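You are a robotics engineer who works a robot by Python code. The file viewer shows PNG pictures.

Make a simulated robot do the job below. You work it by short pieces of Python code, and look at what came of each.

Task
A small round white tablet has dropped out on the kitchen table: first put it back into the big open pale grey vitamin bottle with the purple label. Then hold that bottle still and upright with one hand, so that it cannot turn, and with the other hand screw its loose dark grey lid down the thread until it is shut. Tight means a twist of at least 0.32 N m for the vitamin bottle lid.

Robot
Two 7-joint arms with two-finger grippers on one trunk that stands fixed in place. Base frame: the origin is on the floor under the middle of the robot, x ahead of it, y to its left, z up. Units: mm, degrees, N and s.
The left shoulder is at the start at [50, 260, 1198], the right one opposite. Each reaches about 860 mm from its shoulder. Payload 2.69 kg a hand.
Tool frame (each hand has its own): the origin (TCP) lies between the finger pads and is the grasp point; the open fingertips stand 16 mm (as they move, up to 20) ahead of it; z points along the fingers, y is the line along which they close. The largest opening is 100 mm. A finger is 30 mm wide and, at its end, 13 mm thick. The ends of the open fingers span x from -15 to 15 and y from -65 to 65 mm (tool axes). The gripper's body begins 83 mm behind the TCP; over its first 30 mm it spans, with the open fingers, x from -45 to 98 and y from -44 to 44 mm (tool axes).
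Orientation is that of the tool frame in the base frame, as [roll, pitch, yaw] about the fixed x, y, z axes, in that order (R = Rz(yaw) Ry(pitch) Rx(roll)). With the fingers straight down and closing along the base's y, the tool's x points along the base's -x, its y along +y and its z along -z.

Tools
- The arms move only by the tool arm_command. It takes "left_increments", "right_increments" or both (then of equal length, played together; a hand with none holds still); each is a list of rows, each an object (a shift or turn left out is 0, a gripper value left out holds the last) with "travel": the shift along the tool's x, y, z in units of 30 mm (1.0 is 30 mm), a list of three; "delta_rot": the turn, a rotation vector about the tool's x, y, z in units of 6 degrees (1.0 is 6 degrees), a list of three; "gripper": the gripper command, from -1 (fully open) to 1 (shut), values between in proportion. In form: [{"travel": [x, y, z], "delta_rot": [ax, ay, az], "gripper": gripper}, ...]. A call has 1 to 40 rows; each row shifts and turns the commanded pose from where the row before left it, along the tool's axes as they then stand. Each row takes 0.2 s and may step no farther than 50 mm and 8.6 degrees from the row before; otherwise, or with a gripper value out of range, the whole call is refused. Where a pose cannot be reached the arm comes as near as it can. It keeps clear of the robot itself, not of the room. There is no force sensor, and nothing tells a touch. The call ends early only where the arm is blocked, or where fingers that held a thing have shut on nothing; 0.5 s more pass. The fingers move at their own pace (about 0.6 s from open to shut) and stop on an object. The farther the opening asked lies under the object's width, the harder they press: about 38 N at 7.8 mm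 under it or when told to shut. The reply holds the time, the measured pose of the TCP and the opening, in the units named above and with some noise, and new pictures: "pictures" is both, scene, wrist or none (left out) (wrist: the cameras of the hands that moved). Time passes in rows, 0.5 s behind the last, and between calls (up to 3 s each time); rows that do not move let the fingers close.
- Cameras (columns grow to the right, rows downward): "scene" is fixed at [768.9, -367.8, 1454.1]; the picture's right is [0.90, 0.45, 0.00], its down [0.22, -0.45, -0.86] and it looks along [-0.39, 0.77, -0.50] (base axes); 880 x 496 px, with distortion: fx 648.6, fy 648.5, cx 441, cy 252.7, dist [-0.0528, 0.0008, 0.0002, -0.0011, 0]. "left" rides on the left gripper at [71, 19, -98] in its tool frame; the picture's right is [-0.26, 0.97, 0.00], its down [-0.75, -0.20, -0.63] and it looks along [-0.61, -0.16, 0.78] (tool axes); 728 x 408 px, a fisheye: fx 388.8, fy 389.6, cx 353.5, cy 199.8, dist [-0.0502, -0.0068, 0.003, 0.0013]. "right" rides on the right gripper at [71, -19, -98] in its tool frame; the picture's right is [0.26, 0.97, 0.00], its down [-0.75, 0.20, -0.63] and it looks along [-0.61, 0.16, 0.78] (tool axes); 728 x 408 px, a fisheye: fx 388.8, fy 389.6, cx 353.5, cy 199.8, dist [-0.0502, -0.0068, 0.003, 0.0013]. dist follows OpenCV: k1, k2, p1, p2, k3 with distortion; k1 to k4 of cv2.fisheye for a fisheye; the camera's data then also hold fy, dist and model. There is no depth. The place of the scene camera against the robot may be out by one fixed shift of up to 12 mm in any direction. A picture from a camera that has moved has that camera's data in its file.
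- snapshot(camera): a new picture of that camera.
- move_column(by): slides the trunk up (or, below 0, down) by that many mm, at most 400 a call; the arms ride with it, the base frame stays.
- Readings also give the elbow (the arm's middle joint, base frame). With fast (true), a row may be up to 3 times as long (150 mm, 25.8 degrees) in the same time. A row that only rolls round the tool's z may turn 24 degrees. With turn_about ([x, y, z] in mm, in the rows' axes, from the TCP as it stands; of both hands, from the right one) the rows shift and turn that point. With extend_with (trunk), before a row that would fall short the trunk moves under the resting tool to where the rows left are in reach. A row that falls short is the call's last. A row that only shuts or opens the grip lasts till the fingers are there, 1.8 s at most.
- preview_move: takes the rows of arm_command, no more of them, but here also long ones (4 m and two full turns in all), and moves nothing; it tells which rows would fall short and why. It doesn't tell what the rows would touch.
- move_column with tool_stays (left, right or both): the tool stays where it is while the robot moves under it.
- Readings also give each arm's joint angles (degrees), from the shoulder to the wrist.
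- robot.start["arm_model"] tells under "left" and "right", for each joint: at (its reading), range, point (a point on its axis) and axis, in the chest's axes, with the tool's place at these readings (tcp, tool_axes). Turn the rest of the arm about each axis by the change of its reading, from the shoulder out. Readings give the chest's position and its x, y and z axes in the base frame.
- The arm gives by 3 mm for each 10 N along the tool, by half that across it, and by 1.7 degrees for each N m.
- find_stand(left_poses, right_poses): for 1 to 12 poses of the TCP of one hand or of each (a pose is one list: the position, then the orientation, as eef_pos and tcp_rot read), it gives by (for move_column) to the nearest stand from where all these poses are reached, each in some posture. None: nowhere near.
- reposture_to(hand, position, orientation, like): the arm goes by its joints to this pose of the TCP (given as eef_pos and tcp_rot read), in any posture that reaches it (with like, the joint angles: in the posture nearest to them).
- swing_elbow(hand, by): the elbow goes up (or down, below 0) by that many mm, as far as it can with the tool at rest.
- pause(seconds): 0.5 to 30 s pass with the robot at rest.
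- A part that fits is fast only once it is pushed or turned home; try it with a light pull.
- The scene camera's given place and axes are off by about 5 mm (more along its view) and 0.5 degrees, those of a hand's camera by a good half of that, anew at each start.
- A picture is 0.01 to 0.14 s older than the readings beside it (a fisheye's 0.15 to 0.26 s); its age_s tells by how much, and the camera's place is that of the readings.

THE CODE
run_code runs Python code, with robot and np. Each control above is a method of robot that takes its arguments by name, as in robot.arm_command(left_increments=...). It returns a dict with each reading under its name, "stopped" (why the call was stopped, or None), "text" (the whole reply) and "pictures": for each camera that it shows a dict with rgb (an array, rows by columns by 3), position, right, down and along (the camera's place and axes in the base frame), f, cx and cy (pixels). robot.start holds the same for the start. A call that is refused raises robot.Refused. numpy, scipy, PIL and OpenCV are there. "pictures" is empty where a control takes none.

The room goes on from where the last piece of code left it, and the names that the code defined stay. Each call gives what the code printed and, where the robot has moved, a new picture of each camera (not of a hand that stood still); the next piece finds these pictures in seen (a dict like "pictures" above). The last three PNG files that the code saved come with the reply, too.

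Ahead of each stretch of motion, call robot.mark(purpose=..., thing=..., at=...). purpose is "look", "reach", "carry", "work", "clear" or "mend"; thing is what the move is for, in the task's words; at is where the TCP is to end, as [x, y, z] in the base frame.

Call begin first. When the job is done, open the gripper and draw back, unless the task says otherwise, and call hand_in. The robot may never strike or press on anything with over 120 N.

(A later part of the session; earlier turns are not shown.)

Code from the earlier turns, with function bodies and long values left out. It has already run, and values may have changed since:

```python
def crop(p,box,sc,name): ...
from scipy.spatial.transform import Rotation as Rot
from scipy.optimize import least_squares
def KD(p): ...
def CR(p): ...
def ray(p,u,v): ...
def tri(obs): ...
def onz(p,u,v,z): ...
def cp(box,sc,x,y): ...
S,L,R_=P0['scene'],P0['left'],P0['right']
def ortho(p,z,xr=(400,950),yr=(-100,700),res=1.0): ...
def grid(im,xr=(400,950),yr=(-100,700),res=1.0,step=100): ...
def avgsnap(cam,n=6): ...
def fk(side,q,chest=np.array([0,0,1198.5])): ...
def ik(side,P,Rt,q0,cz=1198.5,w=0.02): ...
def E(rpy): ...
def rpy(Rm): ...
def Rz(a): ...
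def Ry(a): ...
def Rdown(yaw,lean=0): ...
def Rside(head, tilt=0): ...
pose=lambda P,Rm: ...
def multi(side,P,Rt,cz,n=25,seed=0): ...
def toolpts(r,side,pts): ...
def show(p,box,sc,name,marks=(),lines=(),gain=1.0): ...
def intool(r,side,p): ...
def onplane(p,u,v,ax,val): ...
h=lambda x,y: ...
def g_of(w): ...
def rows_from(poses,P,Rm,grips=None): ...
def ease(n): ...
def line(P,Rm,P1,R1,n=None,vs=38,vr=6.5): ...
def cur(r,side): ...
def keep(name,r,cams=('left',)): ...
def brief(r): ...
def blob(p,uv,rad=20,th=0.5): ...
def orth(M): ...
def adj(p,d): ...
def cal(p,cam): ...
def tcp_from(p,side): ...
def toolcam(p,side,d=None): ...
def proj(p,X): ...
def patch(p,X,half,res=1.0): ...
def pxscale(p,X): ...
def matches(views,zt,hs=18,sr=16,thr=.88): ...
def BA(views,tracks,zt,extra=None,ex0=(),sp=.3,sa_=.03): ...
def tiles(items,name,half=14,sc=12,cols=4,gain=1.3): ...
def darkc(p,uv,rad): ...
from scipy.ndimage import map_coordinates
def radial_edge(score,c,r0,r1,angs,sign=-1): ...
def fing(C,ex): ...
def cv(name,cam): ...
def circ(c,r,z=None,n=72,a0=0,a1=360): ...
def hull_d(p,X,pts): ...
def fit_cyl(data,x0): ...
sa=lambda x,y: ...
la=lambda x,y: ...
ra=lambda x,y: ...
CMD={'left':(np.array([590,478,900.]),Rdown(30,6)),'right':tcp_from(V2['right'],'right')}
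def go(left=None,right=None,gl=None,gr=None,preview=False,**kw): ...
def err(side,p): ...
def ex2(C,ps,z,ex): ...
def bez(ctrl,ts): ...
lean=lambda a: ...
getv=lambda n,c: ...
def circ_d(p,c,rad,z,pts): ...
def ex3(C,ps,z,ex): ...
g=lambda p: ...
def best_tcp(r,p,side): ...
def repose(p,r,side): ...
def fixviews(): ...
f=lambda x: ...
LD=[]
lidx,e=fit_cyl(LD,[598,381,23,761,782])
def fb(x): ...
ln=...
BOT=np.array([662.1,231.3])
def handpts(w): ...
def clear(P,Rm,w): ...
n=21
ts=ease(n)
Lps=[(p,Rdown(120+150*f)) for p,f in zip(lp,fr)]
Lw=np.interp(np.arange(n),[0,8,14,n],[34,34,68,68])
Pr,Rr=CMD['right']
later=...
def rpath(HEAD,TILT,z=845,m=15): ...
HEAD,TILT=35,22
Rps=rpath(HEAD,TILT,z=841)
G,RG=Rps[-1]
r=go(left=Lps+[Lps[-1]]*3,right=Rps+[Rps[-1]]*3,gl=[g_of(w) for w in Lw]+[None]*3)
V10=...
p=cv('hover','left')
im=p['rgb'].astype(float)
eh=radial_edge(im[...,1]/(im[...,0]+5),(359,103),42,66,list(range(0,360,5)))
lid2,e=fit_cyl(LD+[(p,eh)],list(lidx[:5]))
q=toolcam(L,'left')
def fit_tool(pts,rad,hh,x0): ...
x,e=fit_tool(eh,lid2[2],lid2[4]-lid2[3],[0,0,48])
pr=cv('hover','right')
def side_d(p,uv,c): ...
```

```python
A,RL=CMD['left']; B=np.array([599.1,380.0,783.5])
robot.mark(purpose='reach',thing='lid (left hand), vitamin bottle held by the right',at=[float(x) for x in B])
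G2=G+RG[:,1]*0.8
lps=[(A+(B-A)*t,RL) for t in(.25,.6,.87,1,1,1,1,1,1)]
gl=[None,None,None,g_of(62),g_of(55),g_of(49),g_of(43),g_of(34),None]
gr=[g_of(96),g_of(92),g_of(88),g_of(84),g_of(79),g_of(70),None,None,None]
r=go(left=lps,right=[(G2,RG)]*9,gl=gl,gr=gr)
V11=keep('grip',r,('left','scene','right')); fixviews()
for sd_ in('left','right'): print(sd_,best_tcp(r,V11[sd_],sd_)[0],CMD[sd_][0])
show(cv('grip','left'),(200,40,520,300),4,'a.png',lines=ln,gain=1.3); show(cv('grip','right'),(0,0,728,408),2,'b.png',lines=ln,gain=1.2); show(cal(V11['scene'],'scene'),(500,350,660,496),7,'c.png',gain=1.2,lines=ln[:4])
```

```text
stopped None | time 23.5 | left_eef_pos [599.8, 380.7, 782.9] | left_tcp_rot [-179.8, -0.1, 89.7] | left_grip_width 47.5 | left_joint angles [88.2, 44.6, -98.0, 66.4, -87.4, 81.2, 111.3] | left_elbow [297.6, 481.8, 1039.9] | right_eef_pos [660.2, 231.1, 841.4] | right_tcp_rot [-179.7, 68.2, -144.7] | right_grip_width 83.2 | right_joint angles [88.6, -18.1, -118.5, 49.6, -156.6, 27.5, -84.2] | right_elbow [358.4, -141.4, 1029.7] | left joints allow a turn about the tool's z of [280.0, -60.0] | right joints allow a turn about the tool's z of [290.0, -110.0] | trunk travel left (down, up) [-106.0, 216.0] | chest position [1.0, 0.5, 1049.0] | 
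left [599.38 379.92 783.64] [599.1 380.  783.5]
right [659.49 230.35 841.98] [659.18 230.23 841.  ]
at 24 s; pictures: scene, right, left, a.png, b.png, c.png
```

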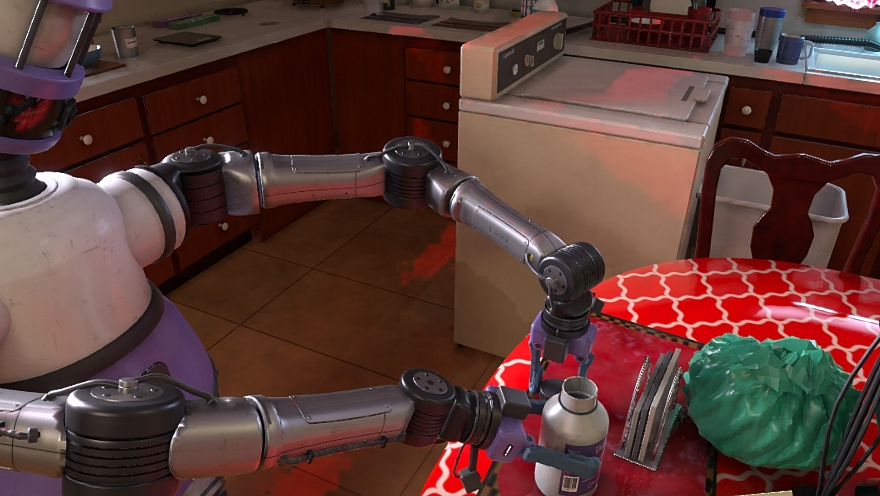

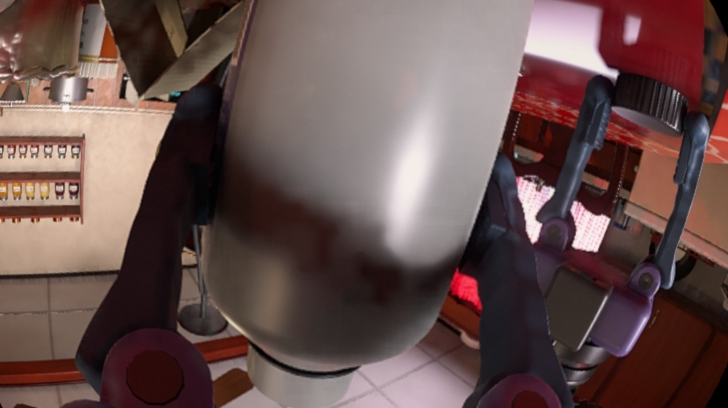

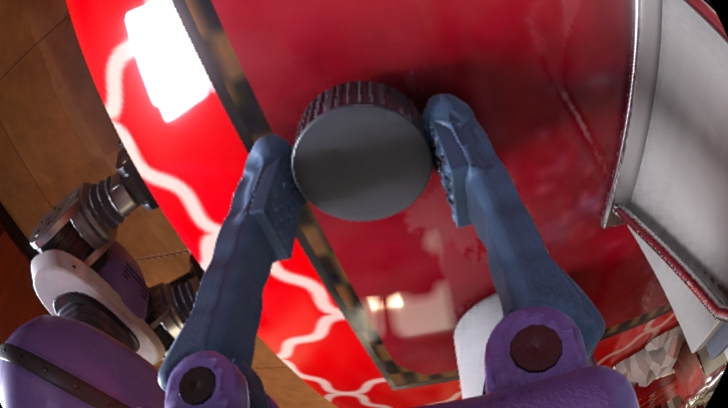

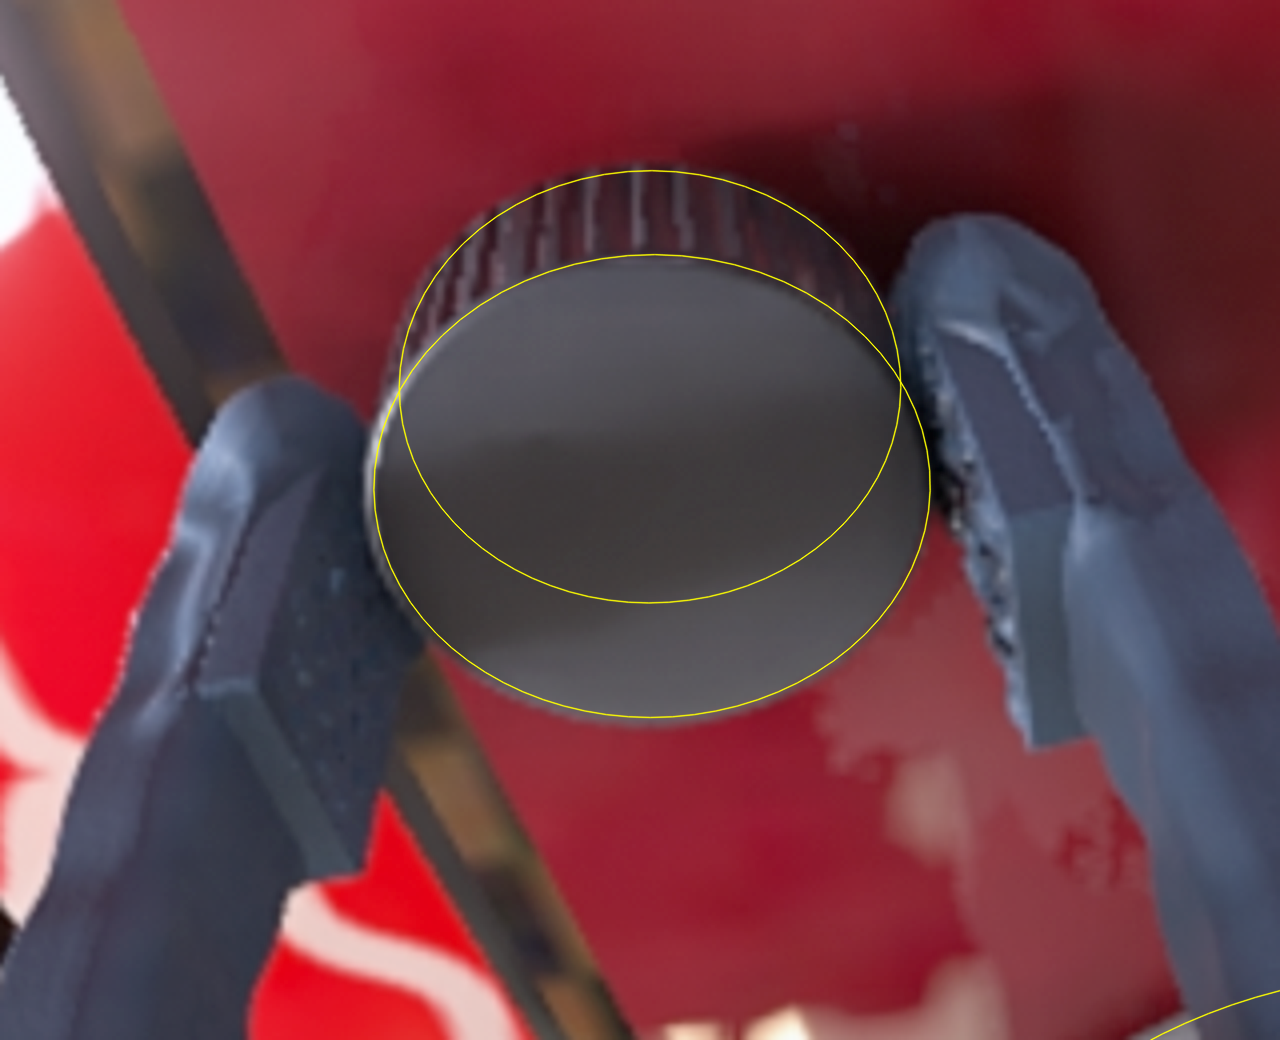

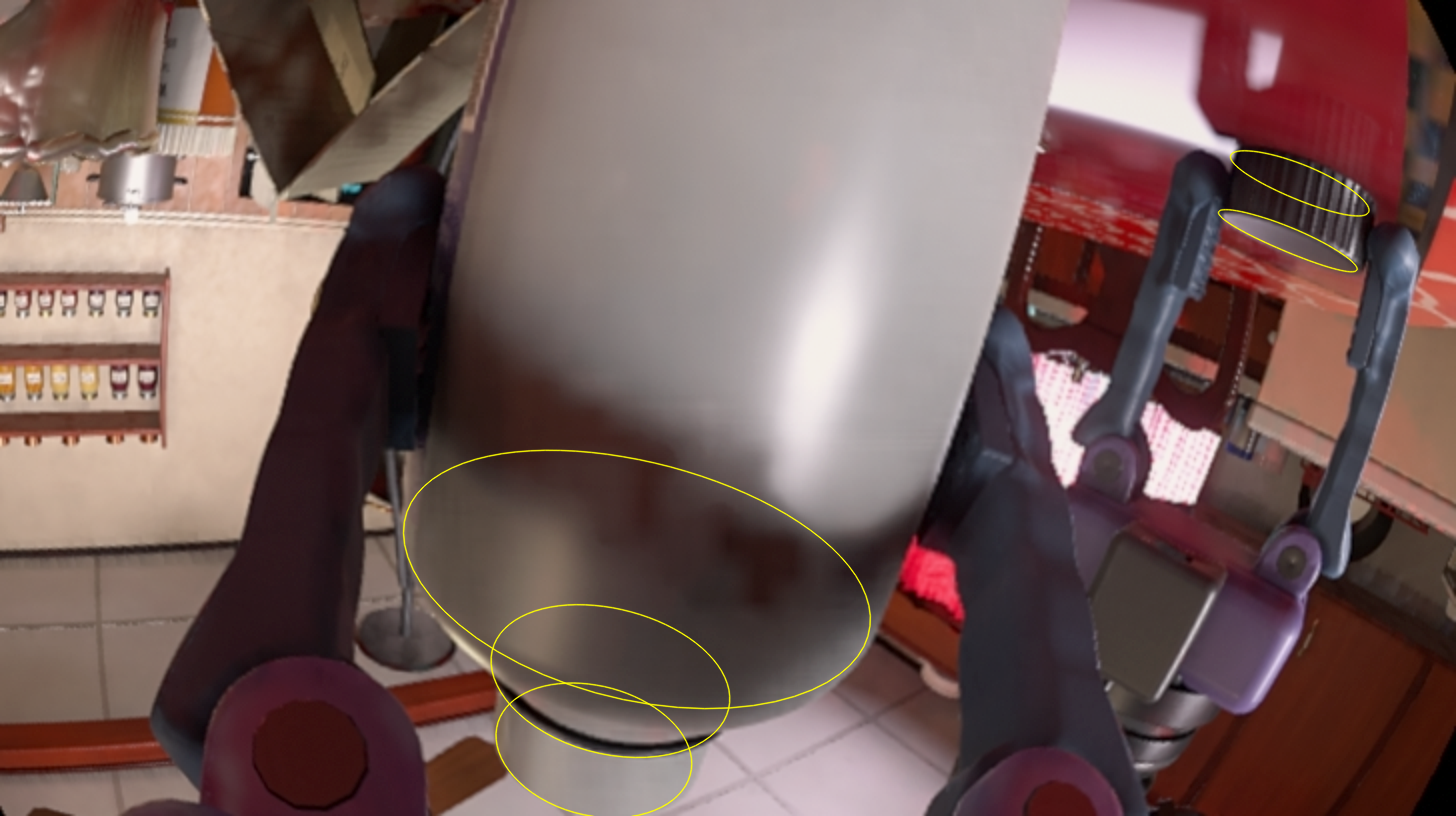

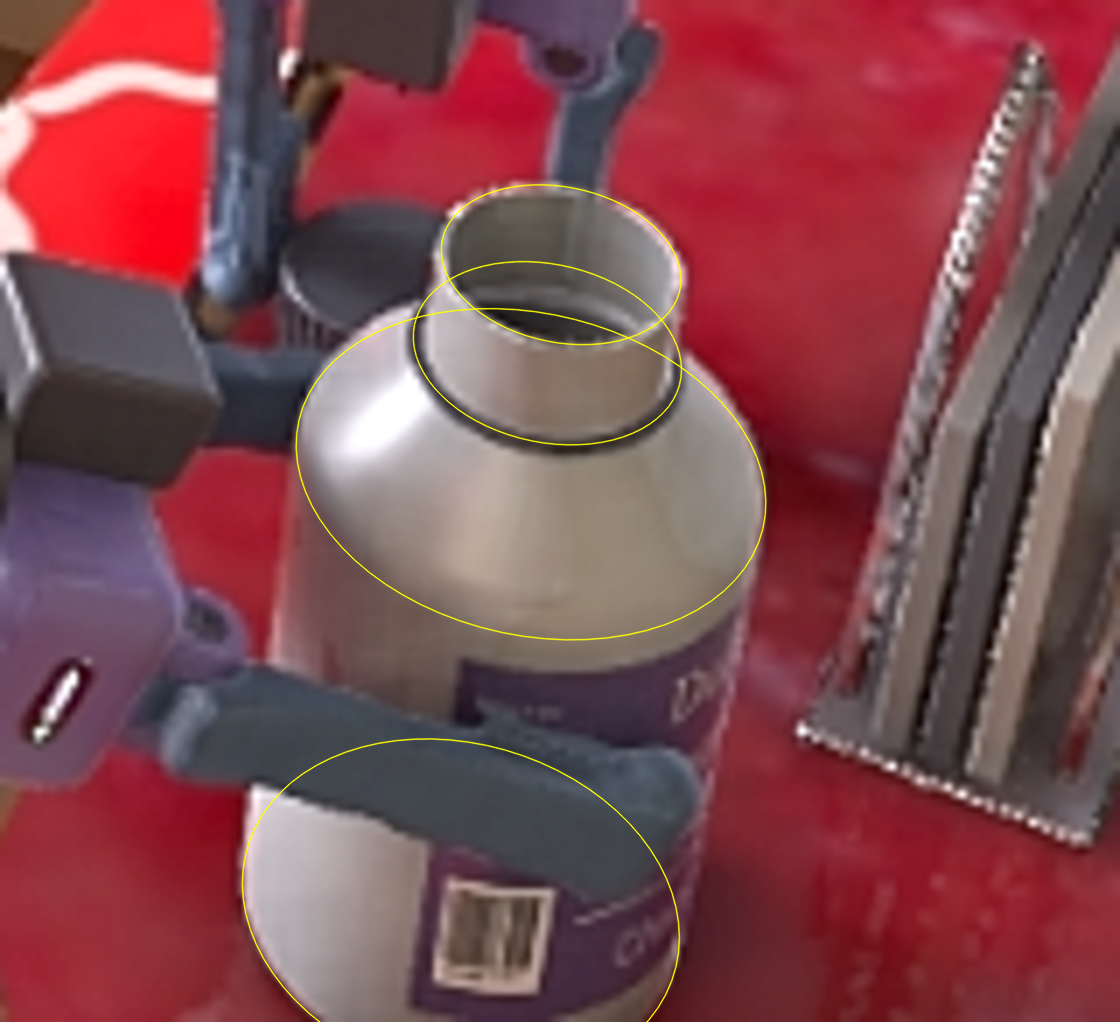

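```python
n=12; ts=ease(n); A=CMD['left'][0]; H=np.array([662.0,230.8,968.]); Y0=318
pts=bez([A,A+[0,0,130],[598,378,1000],[655,250,995],H],ts)
ps=[(p,Rdown(270+(Y0-270)*f)) for p,f in zip(pts,ts)]
print([(p.round().tolist(),clear(p,Rm,48)) for p,Rm in ps])
robot.mark(purpose='carry',thing='lid',at=[662.,231.,936.])
r=go(left=ps+[ps[-1]]*3)
if r:
    V12=keep('lidover',r,('left','scene','right')); fixviews()
    for sd_ in('left','right'): print(sd_,best_tcp(r,V12[sd_],sd_)[0],CMD[sd_][0])
    Pt,Rt=best_tcp(r,V12['left'],'left'); ll=[Pt+circ([0,0,z],24)@Rt.T for z in(3,22)]
    show(cv('lidover','left'),(240,0,480,240),5,'a.png',lines=ln[1:4]+ll,gain=1.3); show(cv('lidover','right'),(180,288,440,408),5,'b.png',gain=1.2); show(cal(V12['scene'],'scene'),(520,320,640,440),9,'c.png',gain=1.2,lines=ln[2:4]+ll)
```

```text
[([599.0, 380.0, 799.0], (68, 58, 17)), ([599.0, 380.0, 820.0], (84, 57, 38)), ([599.0, 379.0, 846.0], (90, 59, 64)), ([600.0, 376.0, 875.0], (97, 60, 93)), ([603.0, 370.0, 907.0], (100, 58, 125)), ([608.0, 358.0, 937.0], (102, 60, 155)), ([617.0, 337.0, 962.0], (81, 68, 180)), ([628.0, 312.0, 977.0], (59, 75, 195)), ([639.0, 285.0, 983.0], (42, 76, 201)), ([649.0, 261.0, 982.0], (36, 77, 200)), ([657.0, 242.0, 976.0], (30, 75, 194)), ([662.0, 231.0, 968.0], (22, 70, 186))]
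stopped None | time 26.6 | left_eef_pos [663.3, 231.0, 968.7] | left_tcp_rot [179.8, 0.2, 138.0] | left_grip_width 47.5 | left_joint angles [103.3, 16.7, -95.0, 39.4, -81.0, 98.9, 160.9] | left_elbow [364.9, 336.0, 1119.6] | right_eef_pos [660.1, 231.1, 841.4] | right_tcp_rot [-179.7, 68.2, -144.7] | right_grip_width 83.2 | right_joint angles [88.8, -18.1, -118.5, 49.8, -156.4, 27.5, -84.3] | right_elbow [358.0, -142.3, 1030.1] | left joints allow a turn about the tool's z of [330.0, -10.0] | trunk travel left (down, up) [-106.0, 216.0] | chest position [-0.5, 0.6, 1047.7] | 
left [662.77 231.25 968.92] [662.  230.8 968. ]
right [659.13 230.65 841.94] [659.18 230.23 841.  ]
at 27 s; pictures: scene, left, a.png, b.png, c.png
```

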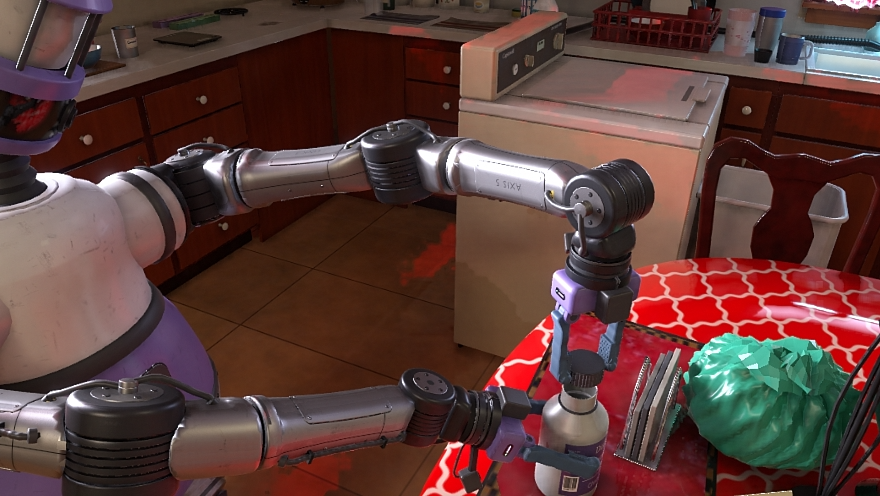

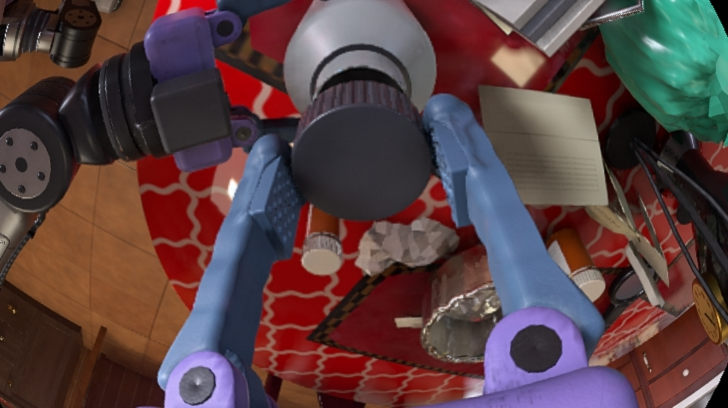

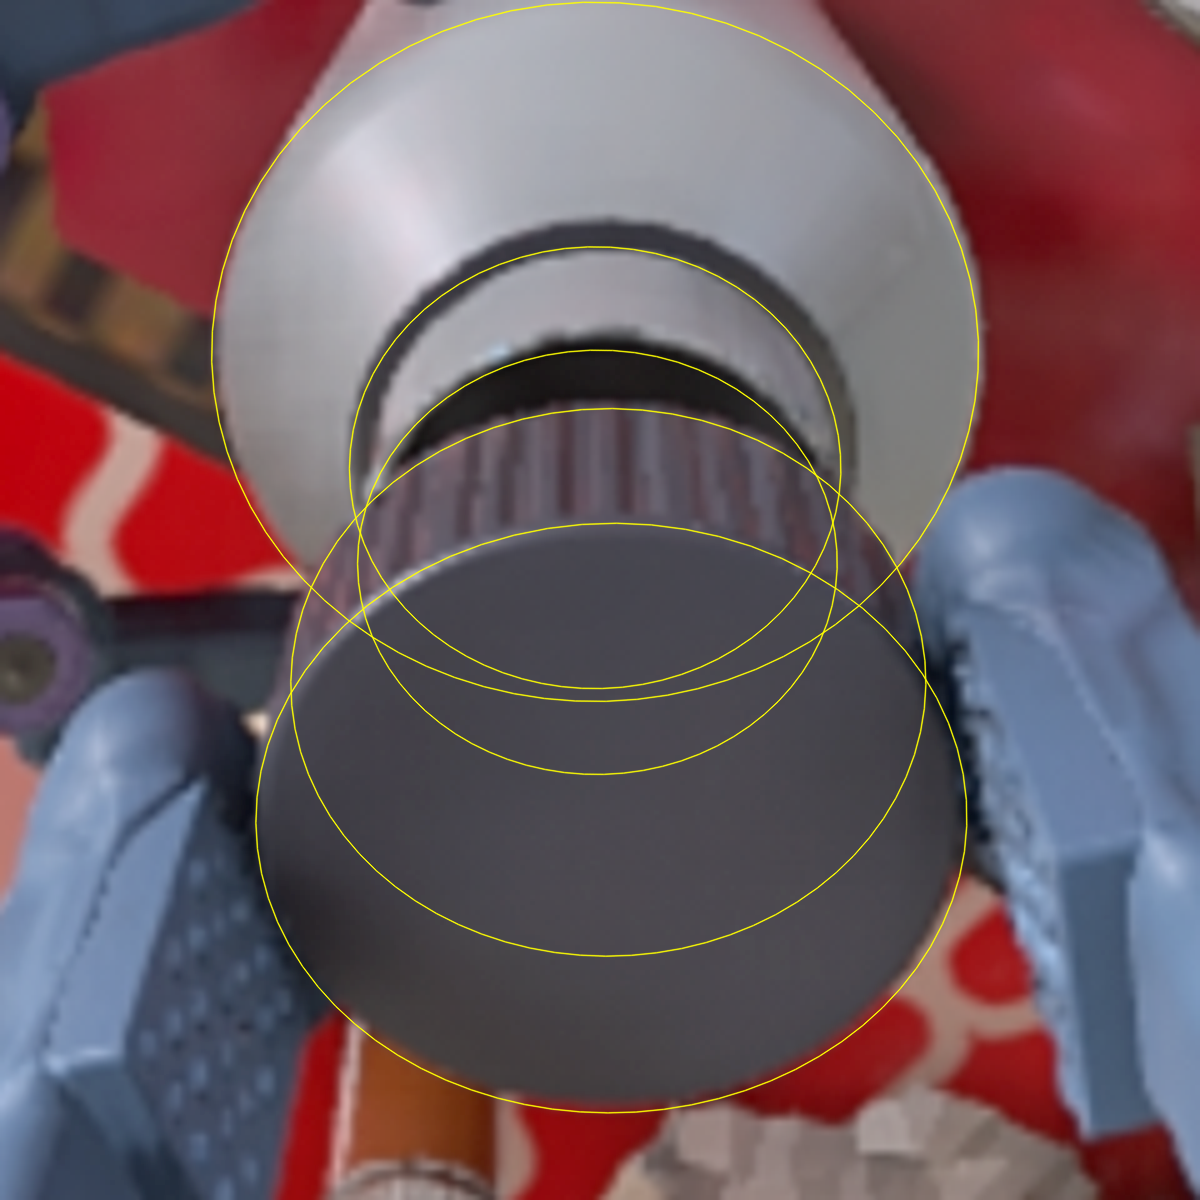

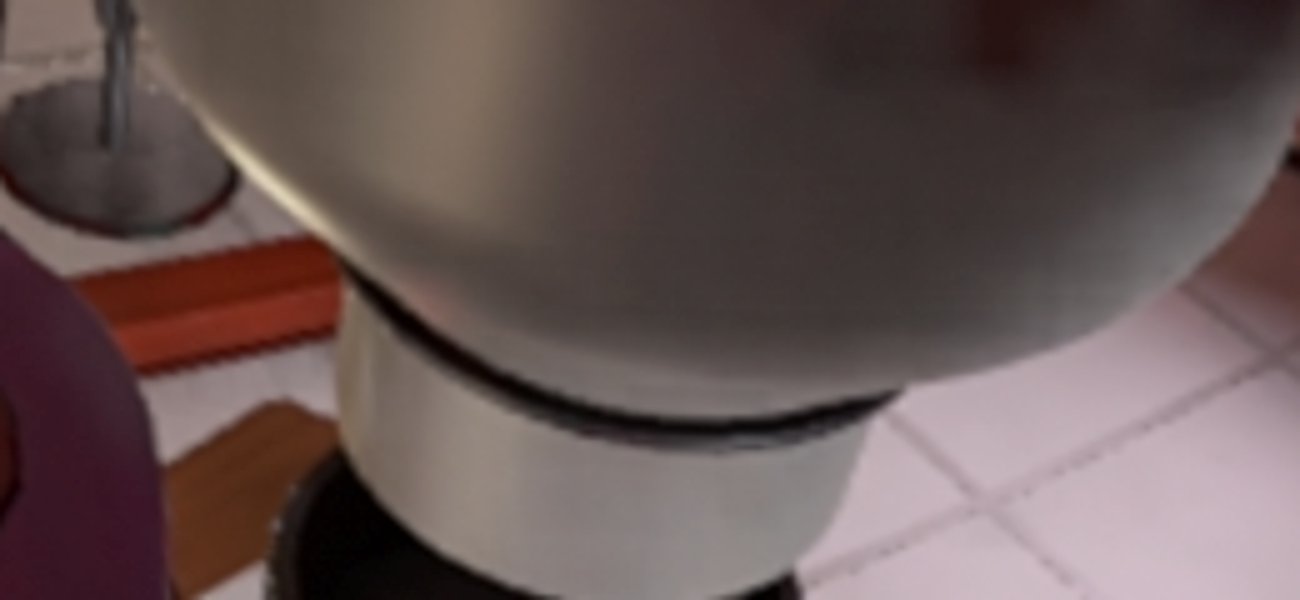

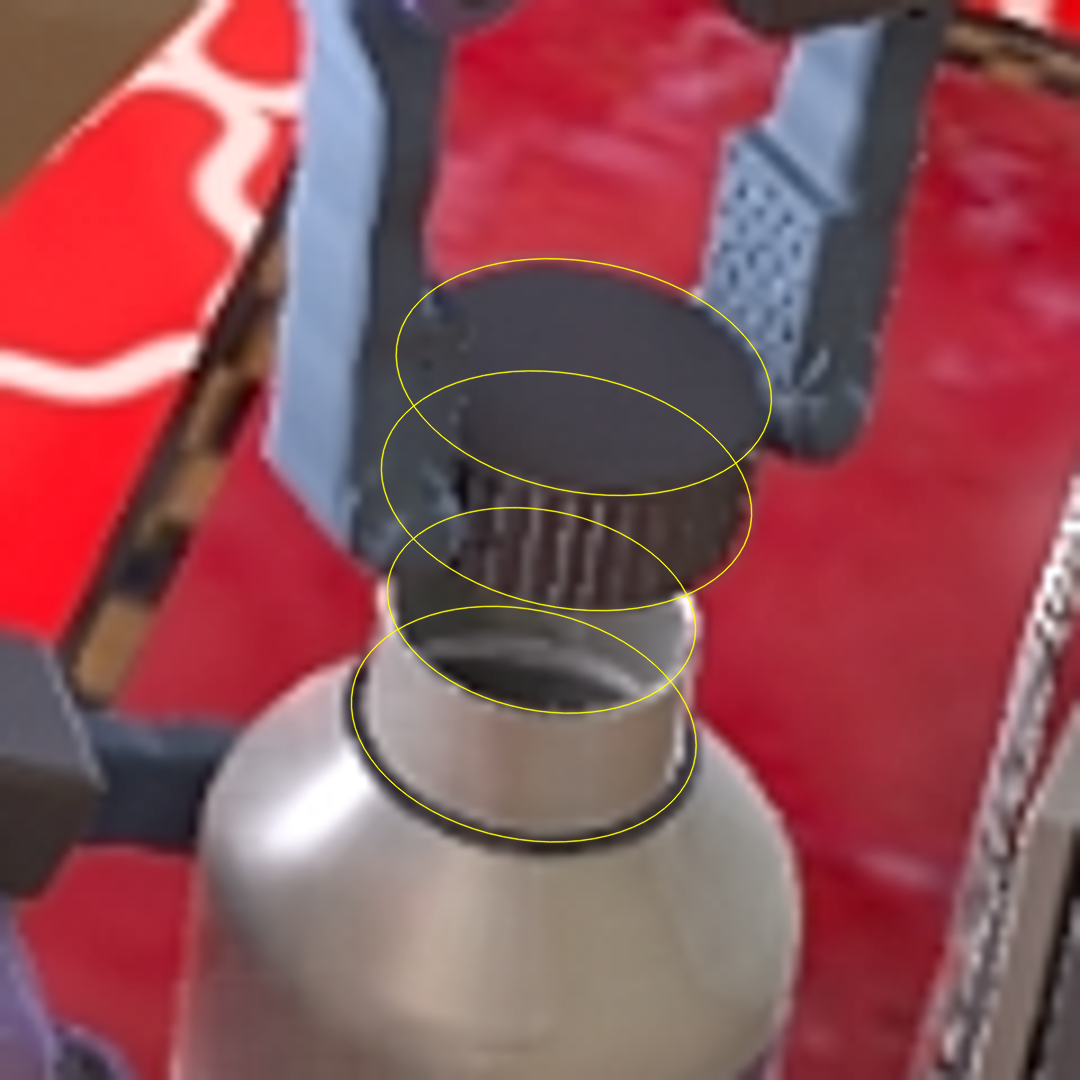

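```python
q=toolcam(L,'left')
def ring_pts(p,x,y,z,a0=-75,a1=105):
    g=p['rgb'].astype(float).mean(2); out=[]
    for a in np.radians(np.arange(a0,a1,4)):
        rs=np.arange(21.5,29,.05); U=proj(q,np.c_[x+rs*np.cos(a),y+rs*np.sin(a),np.full(len(rs),z)])
        gr=np.gradient(map_coordinates(g,[U[:,1],U[:,0]],order=3)); i=gr.argmax(); w=np.clip(gr-.5*gr[i],0,None)*(abs(rs-rs[i])<1); out.append((U*w[:,None]).sum(0)/w.sum())
    return np.array(out)
def ring_fit(pts,z,rad=None):
    Q=np.array([onplane(q,*u,2,z)[:2] for u in pts])
    r_=least_squares(lambda x:np.linalg.norm(Q-x[:2],axis=1)-(rad or x[2]),[0,0,24],loss='soft_l1',f_scale=.1); return r_.x,np.median(abs(r_.fun))
res={}
for nm,x0,rng in(('drop',(2.4,.3),(-70,70)),('lidover',(2,0),(-60,88))):
    v=getv(nm,'left'); Pt,Rt=best_tcp(v['r'],v['raw'],'left'); z=Pt[2]-904
    pts=ring_pts(v['p'],*x0,z,*rng); x,e=ring_fit(pts,z); x2,_=ring_fit(pts,z,24.0)
    print(nm,z,x,e,Pt+Rt@[x[0],x[1],z],x2,Pt+Rt@[x2[0],x2[1],z],rpy(Rt))
top=np.array([cp((240,0),5,*u) for u in[(610,530),(500,543),(410,578),(330,638),(275,722),(256,815),(275,920),(375,1030),(520,1098),(620,1106),(740,1084),(850,1022),(920,955),(962,860),(905,655),(820,580),(720,542)]])
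for z in(2,3,4): print(z,ring_fit(top,z))
bot=np.array([cp((240,0),5,*u) for u in[(600,402),(520,408),(450,433),(400,468),(335,545),(700,412),(780,445),(850,510),(890,568)]])
for z in(22,23,24): print(z,ring_fit(bot,z,23.9))
```

```text
drop 44.44744352460202 [ 2.16  0.06 23.81] 0.04692335525879798 [662.28 231.81 904.01] [ 1.93  0.05 24.  ] [662.18 232.02 904.01] [179.97  -0.23 -60.04]
lidover 64.91621211356505 [ 1.56  0.63 23.81] 0.05732987302864956 [662.29 232.73 904.  ] [ 1.34  0.58 24.  ] [662.43 232.54 904.  ] [179.87   0.2  138.  ]
2 (array([ 0.95,  0.07, 23.46]), np.float64(0.115592851594716))
3 (array([ 0.28, -0.09, 23.68]), np.float64(0.11624615970623253))
4 (array([-0.39, -0.25, 23.9 ]), np.float64(0.11689203604305831))
22 (array([ 0.76, -0.3 , 24.  ]), np.float64(0.18527162620974735))
23 (array([ 0.39, -0.35, 24.  ]), np.float64(0.18170248978971415))
24 (array([ 0.02, -0.4 , 24.  ]), np.float64(0.15074242748672262))
at 27 s; pictures: none, as the robot has not moved
```

```python
A,RS=CMD['left']; C=np.array([661.8,232.2])
ps=[(np.r_[C,z],RS) for z in(959,952,947,943,940,938,938,938,938)]
r=go(left=ps)
def status(nm,r):
    V=keep(nm,r,('left','scene','right')); fixviews()
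    for sd_ in('left','right'):
        P,Rm=best_tcp(r,V[sd_],sd_); print(sd_,P,'err',P-CMD[sd_][0],'rot err',np.degrees(Rot.from_matrix(Rm@CMD[sd_][1].T).as_rotvec()))
    show(cv(nm,'left'),(240,20,480,240),5,'a.png',gain=1.3); show(cv(nm,'right'),(220,320,400,408),8,'b.png',gain=1.5); show(cal(V['scene'],'scene'),(510,340,650,496),7,'c.png',gain=1.2)
    P,Rm=best_tcp(r,V['left'],'left'); z=P[2]-904
    pts=ring_pts(V['left'],.3,-.2,z,-35,60); 
    r_=least_squares(lambda x:np.array([np.linalg.norm(onplane(q,*u,2,x[1])[:2]-[.3,x[0]])-23.81 for u in pts]),[0,z],loss='soft_l1',f_scale=.1); print('ring y,z in tool',r_.x,np.median(abs(r_.fun)))
    return V
V13=status('on1',r)
```

```text
stopped None | time 28.5 | left_eef_pos [660.6, 232.5, 938.1] | left_tcp_rot [-180.0, 0.1, 137.9] | left_grip_width 47.5 | left_joint angles [100.8, 18.6, -95.4, 43.2, -81.6, 96.0, 162.5] | left_elbow [363.3, 345.7, 1103.9] | right_eef_pos [660.1, 231.1, 841.4] | right_tcp_rot [-179.7, 68.2, -144.7] | right_grip_width 83.2 | right_joint angles [88.8, -18.1, -118.5, 49.8, -156.4, 27.5, -84.3] | right_elbow [358.0, -142.3, 1030.1] | left joints allow a turn about the tool's z of [330.0, -10.0] | trunk travel left (down, up) [-106.0, 216.0] | chest position [-0.5, 0.6, 1047.7] | 
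left [660.93 232.   938.18] err [-0.87 -0.2   0.18] rot err [-0.07 -0.1  -0.07]
right [659.11 230.65 841.93] err [-0.08  0.42  0.93] rot err [ 0.06 -0.2   0.  ]
ring y,z in tool [ 0.48 33.09] 0.08852521642953803
at 29 s; pictures: scene, left, a.png, b.png, c.png
```

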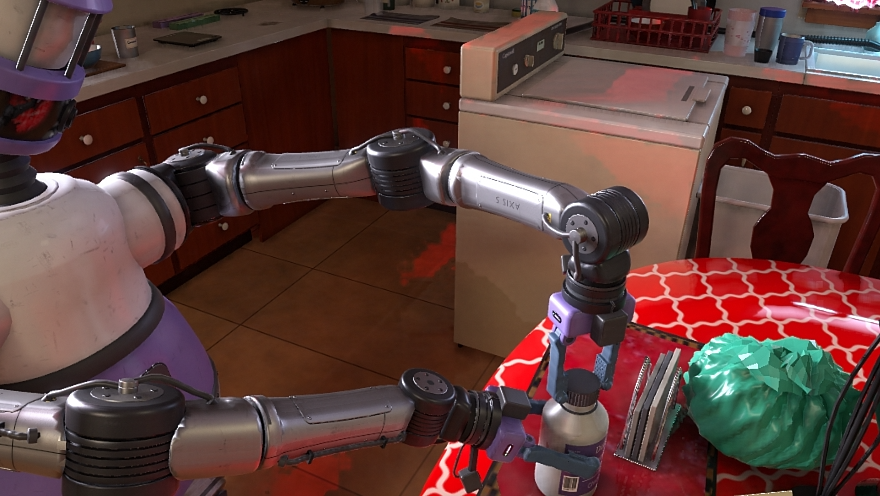

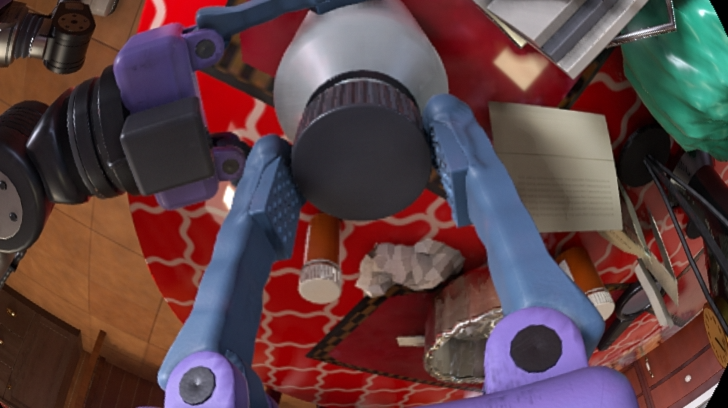

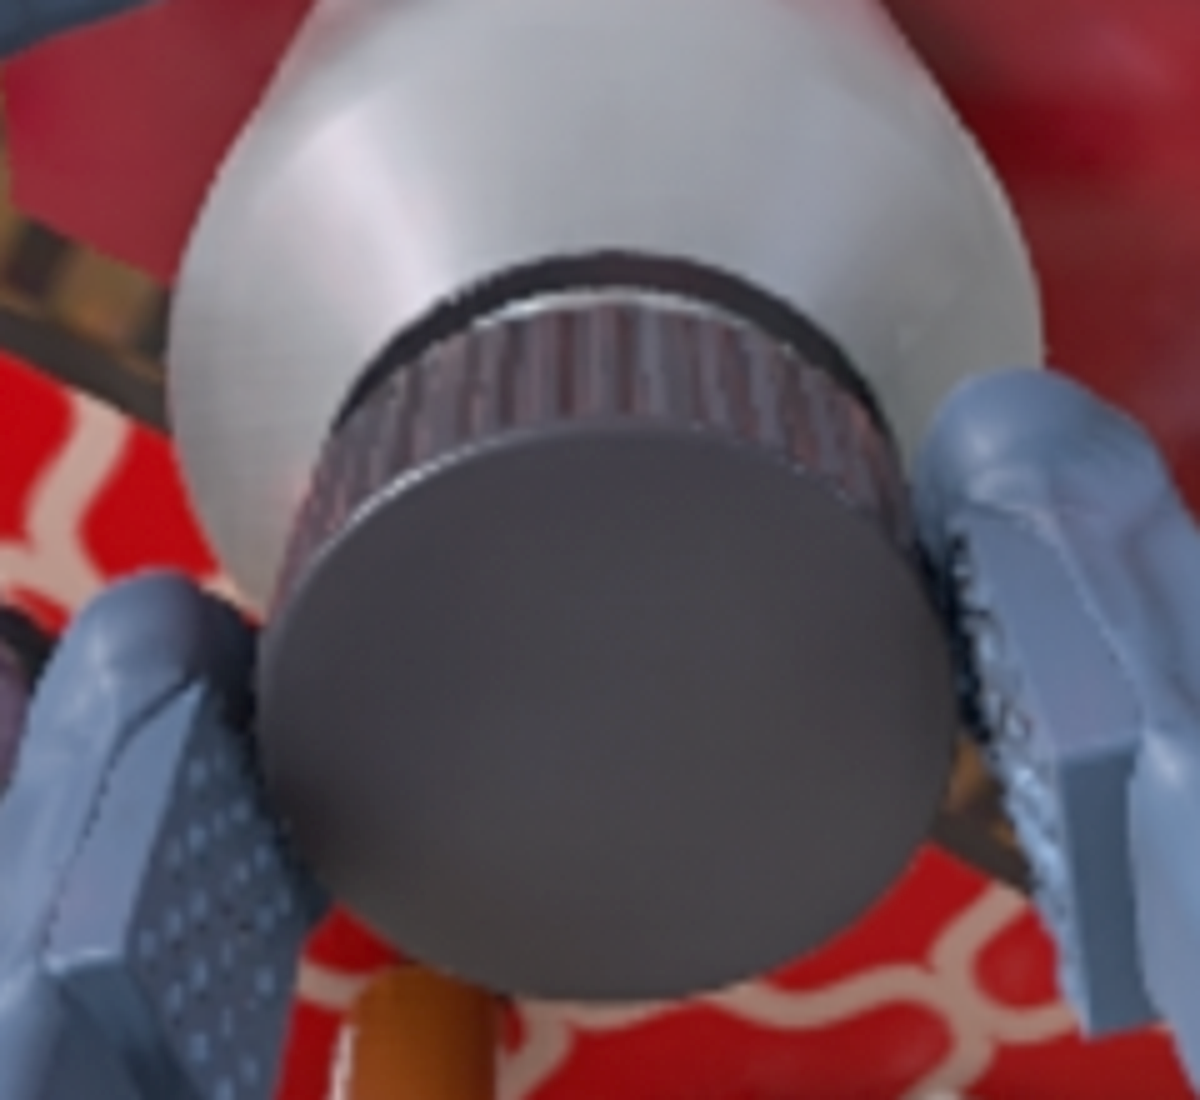

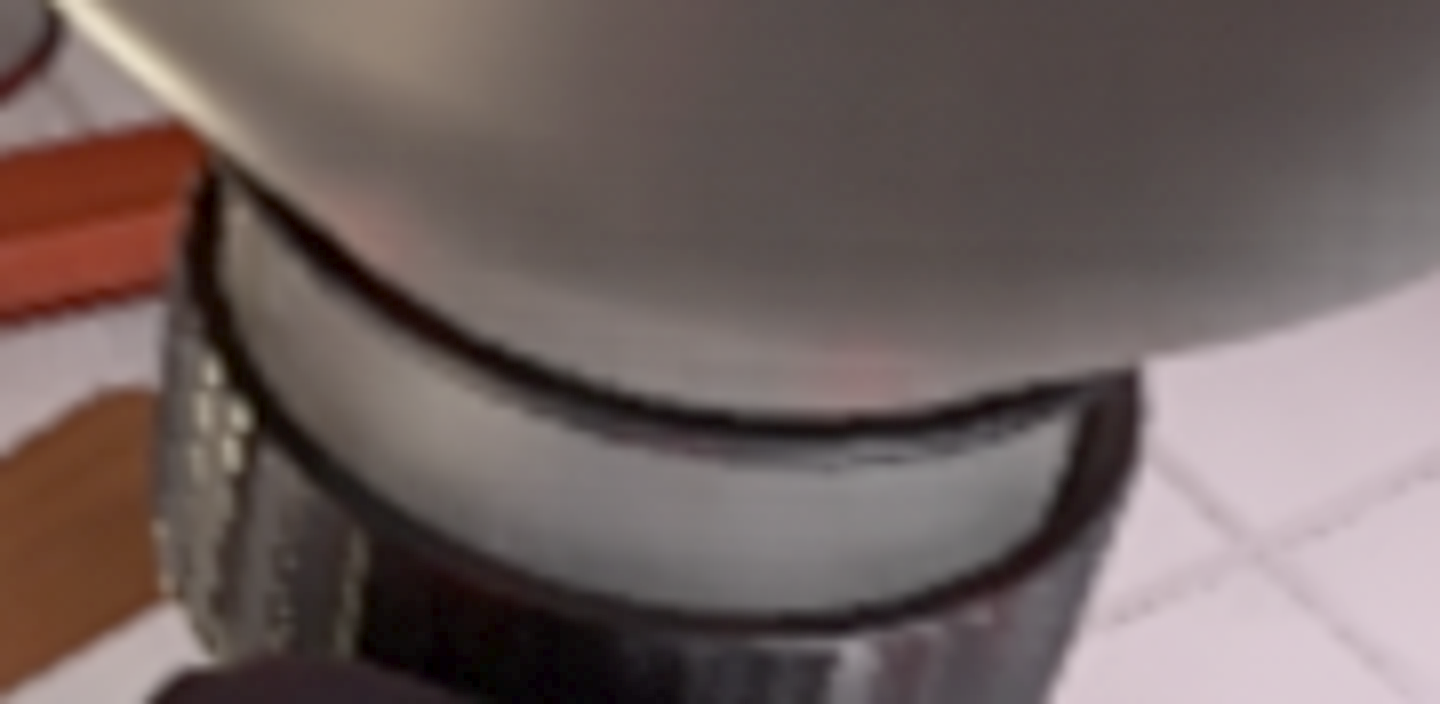

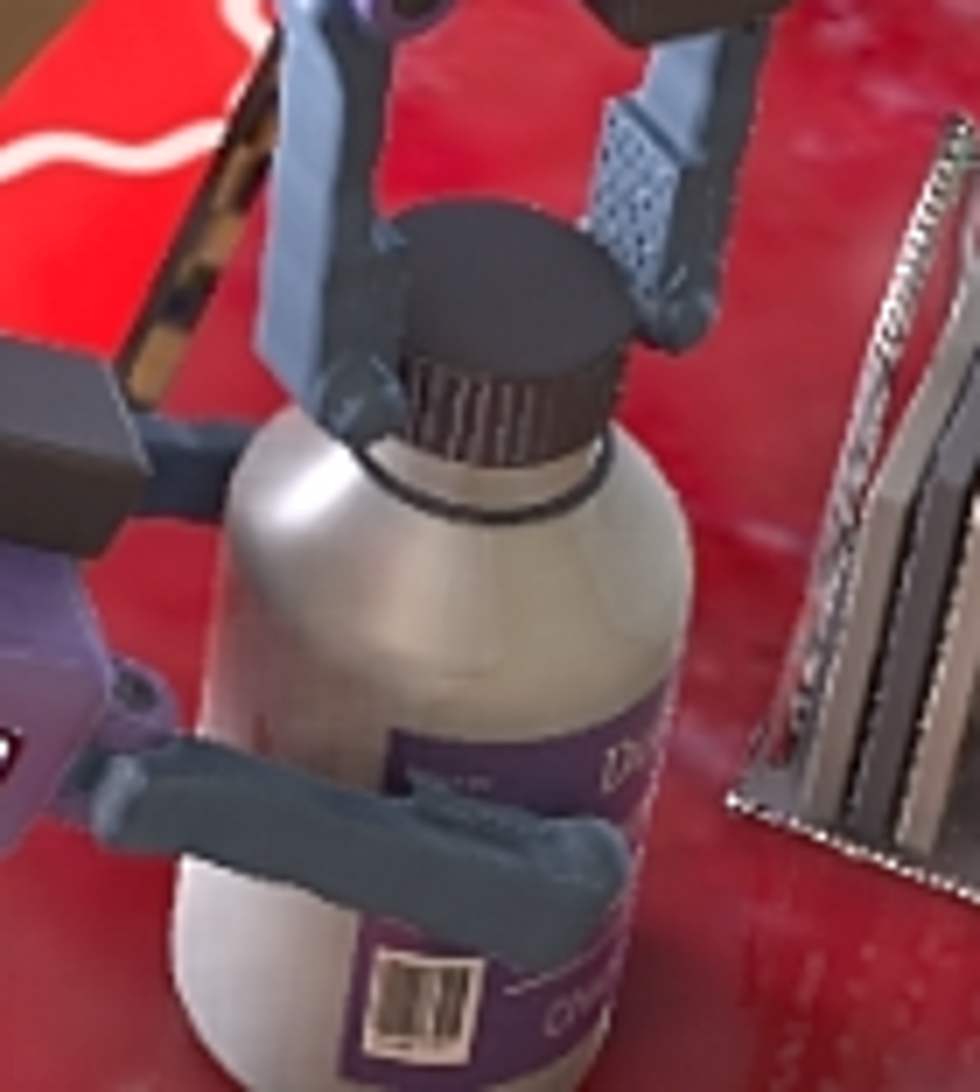

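```python
C=np.array([662.3,232.3])
r=go(left=[(np.r_[C,z],RS) for z in(936,934.3,933,933,933,933)])
V14=status('on2',r)
```

```text
stopped None | time 29.8 | left_eef_pos [662.7, 231.4, 933.9] | left_tcp_rot [-179.9, 0.1, 137.9] | left_grip_width 47.5 | left_joint angles [100.4, 18.6, -95.4, 43.1, -81.6, 95.7, 162.4] | left_elbow [361.3, 345.7, 1100.6] | right_eef_pos [660.2, 231.4, 841.4] | right_tcp_rot [-179.8, 68.3, -144.7] | right_grip_width 83.2 | right_joint angles [88.7, -18.1, -118.4, 49.7, -156.6, 27.5, -84.2] | right_elbow [358.0, -142.3, 1030.1] | left joints allow a turn about the tool's z of [330.0, -10.0] | trunk travel left (down, up) [-106.0, 216.0] | chest position [-0.5, 0.6, 1047.7] | 
left [662.16 232.02 933.56] err [-0.14 -0.28  0.56] rot err [-0.17 -0.01 -0.09]
right [659.32 230.83 841.94] err [0.13 0.59 0.94] rot err [ 0.15 -0.25  0.02]
ring y,z in tool [ 0.08 30.67] 0.03268653304844804
at 30 s; pictures: scene, left, a.png, b.png, c.png
```

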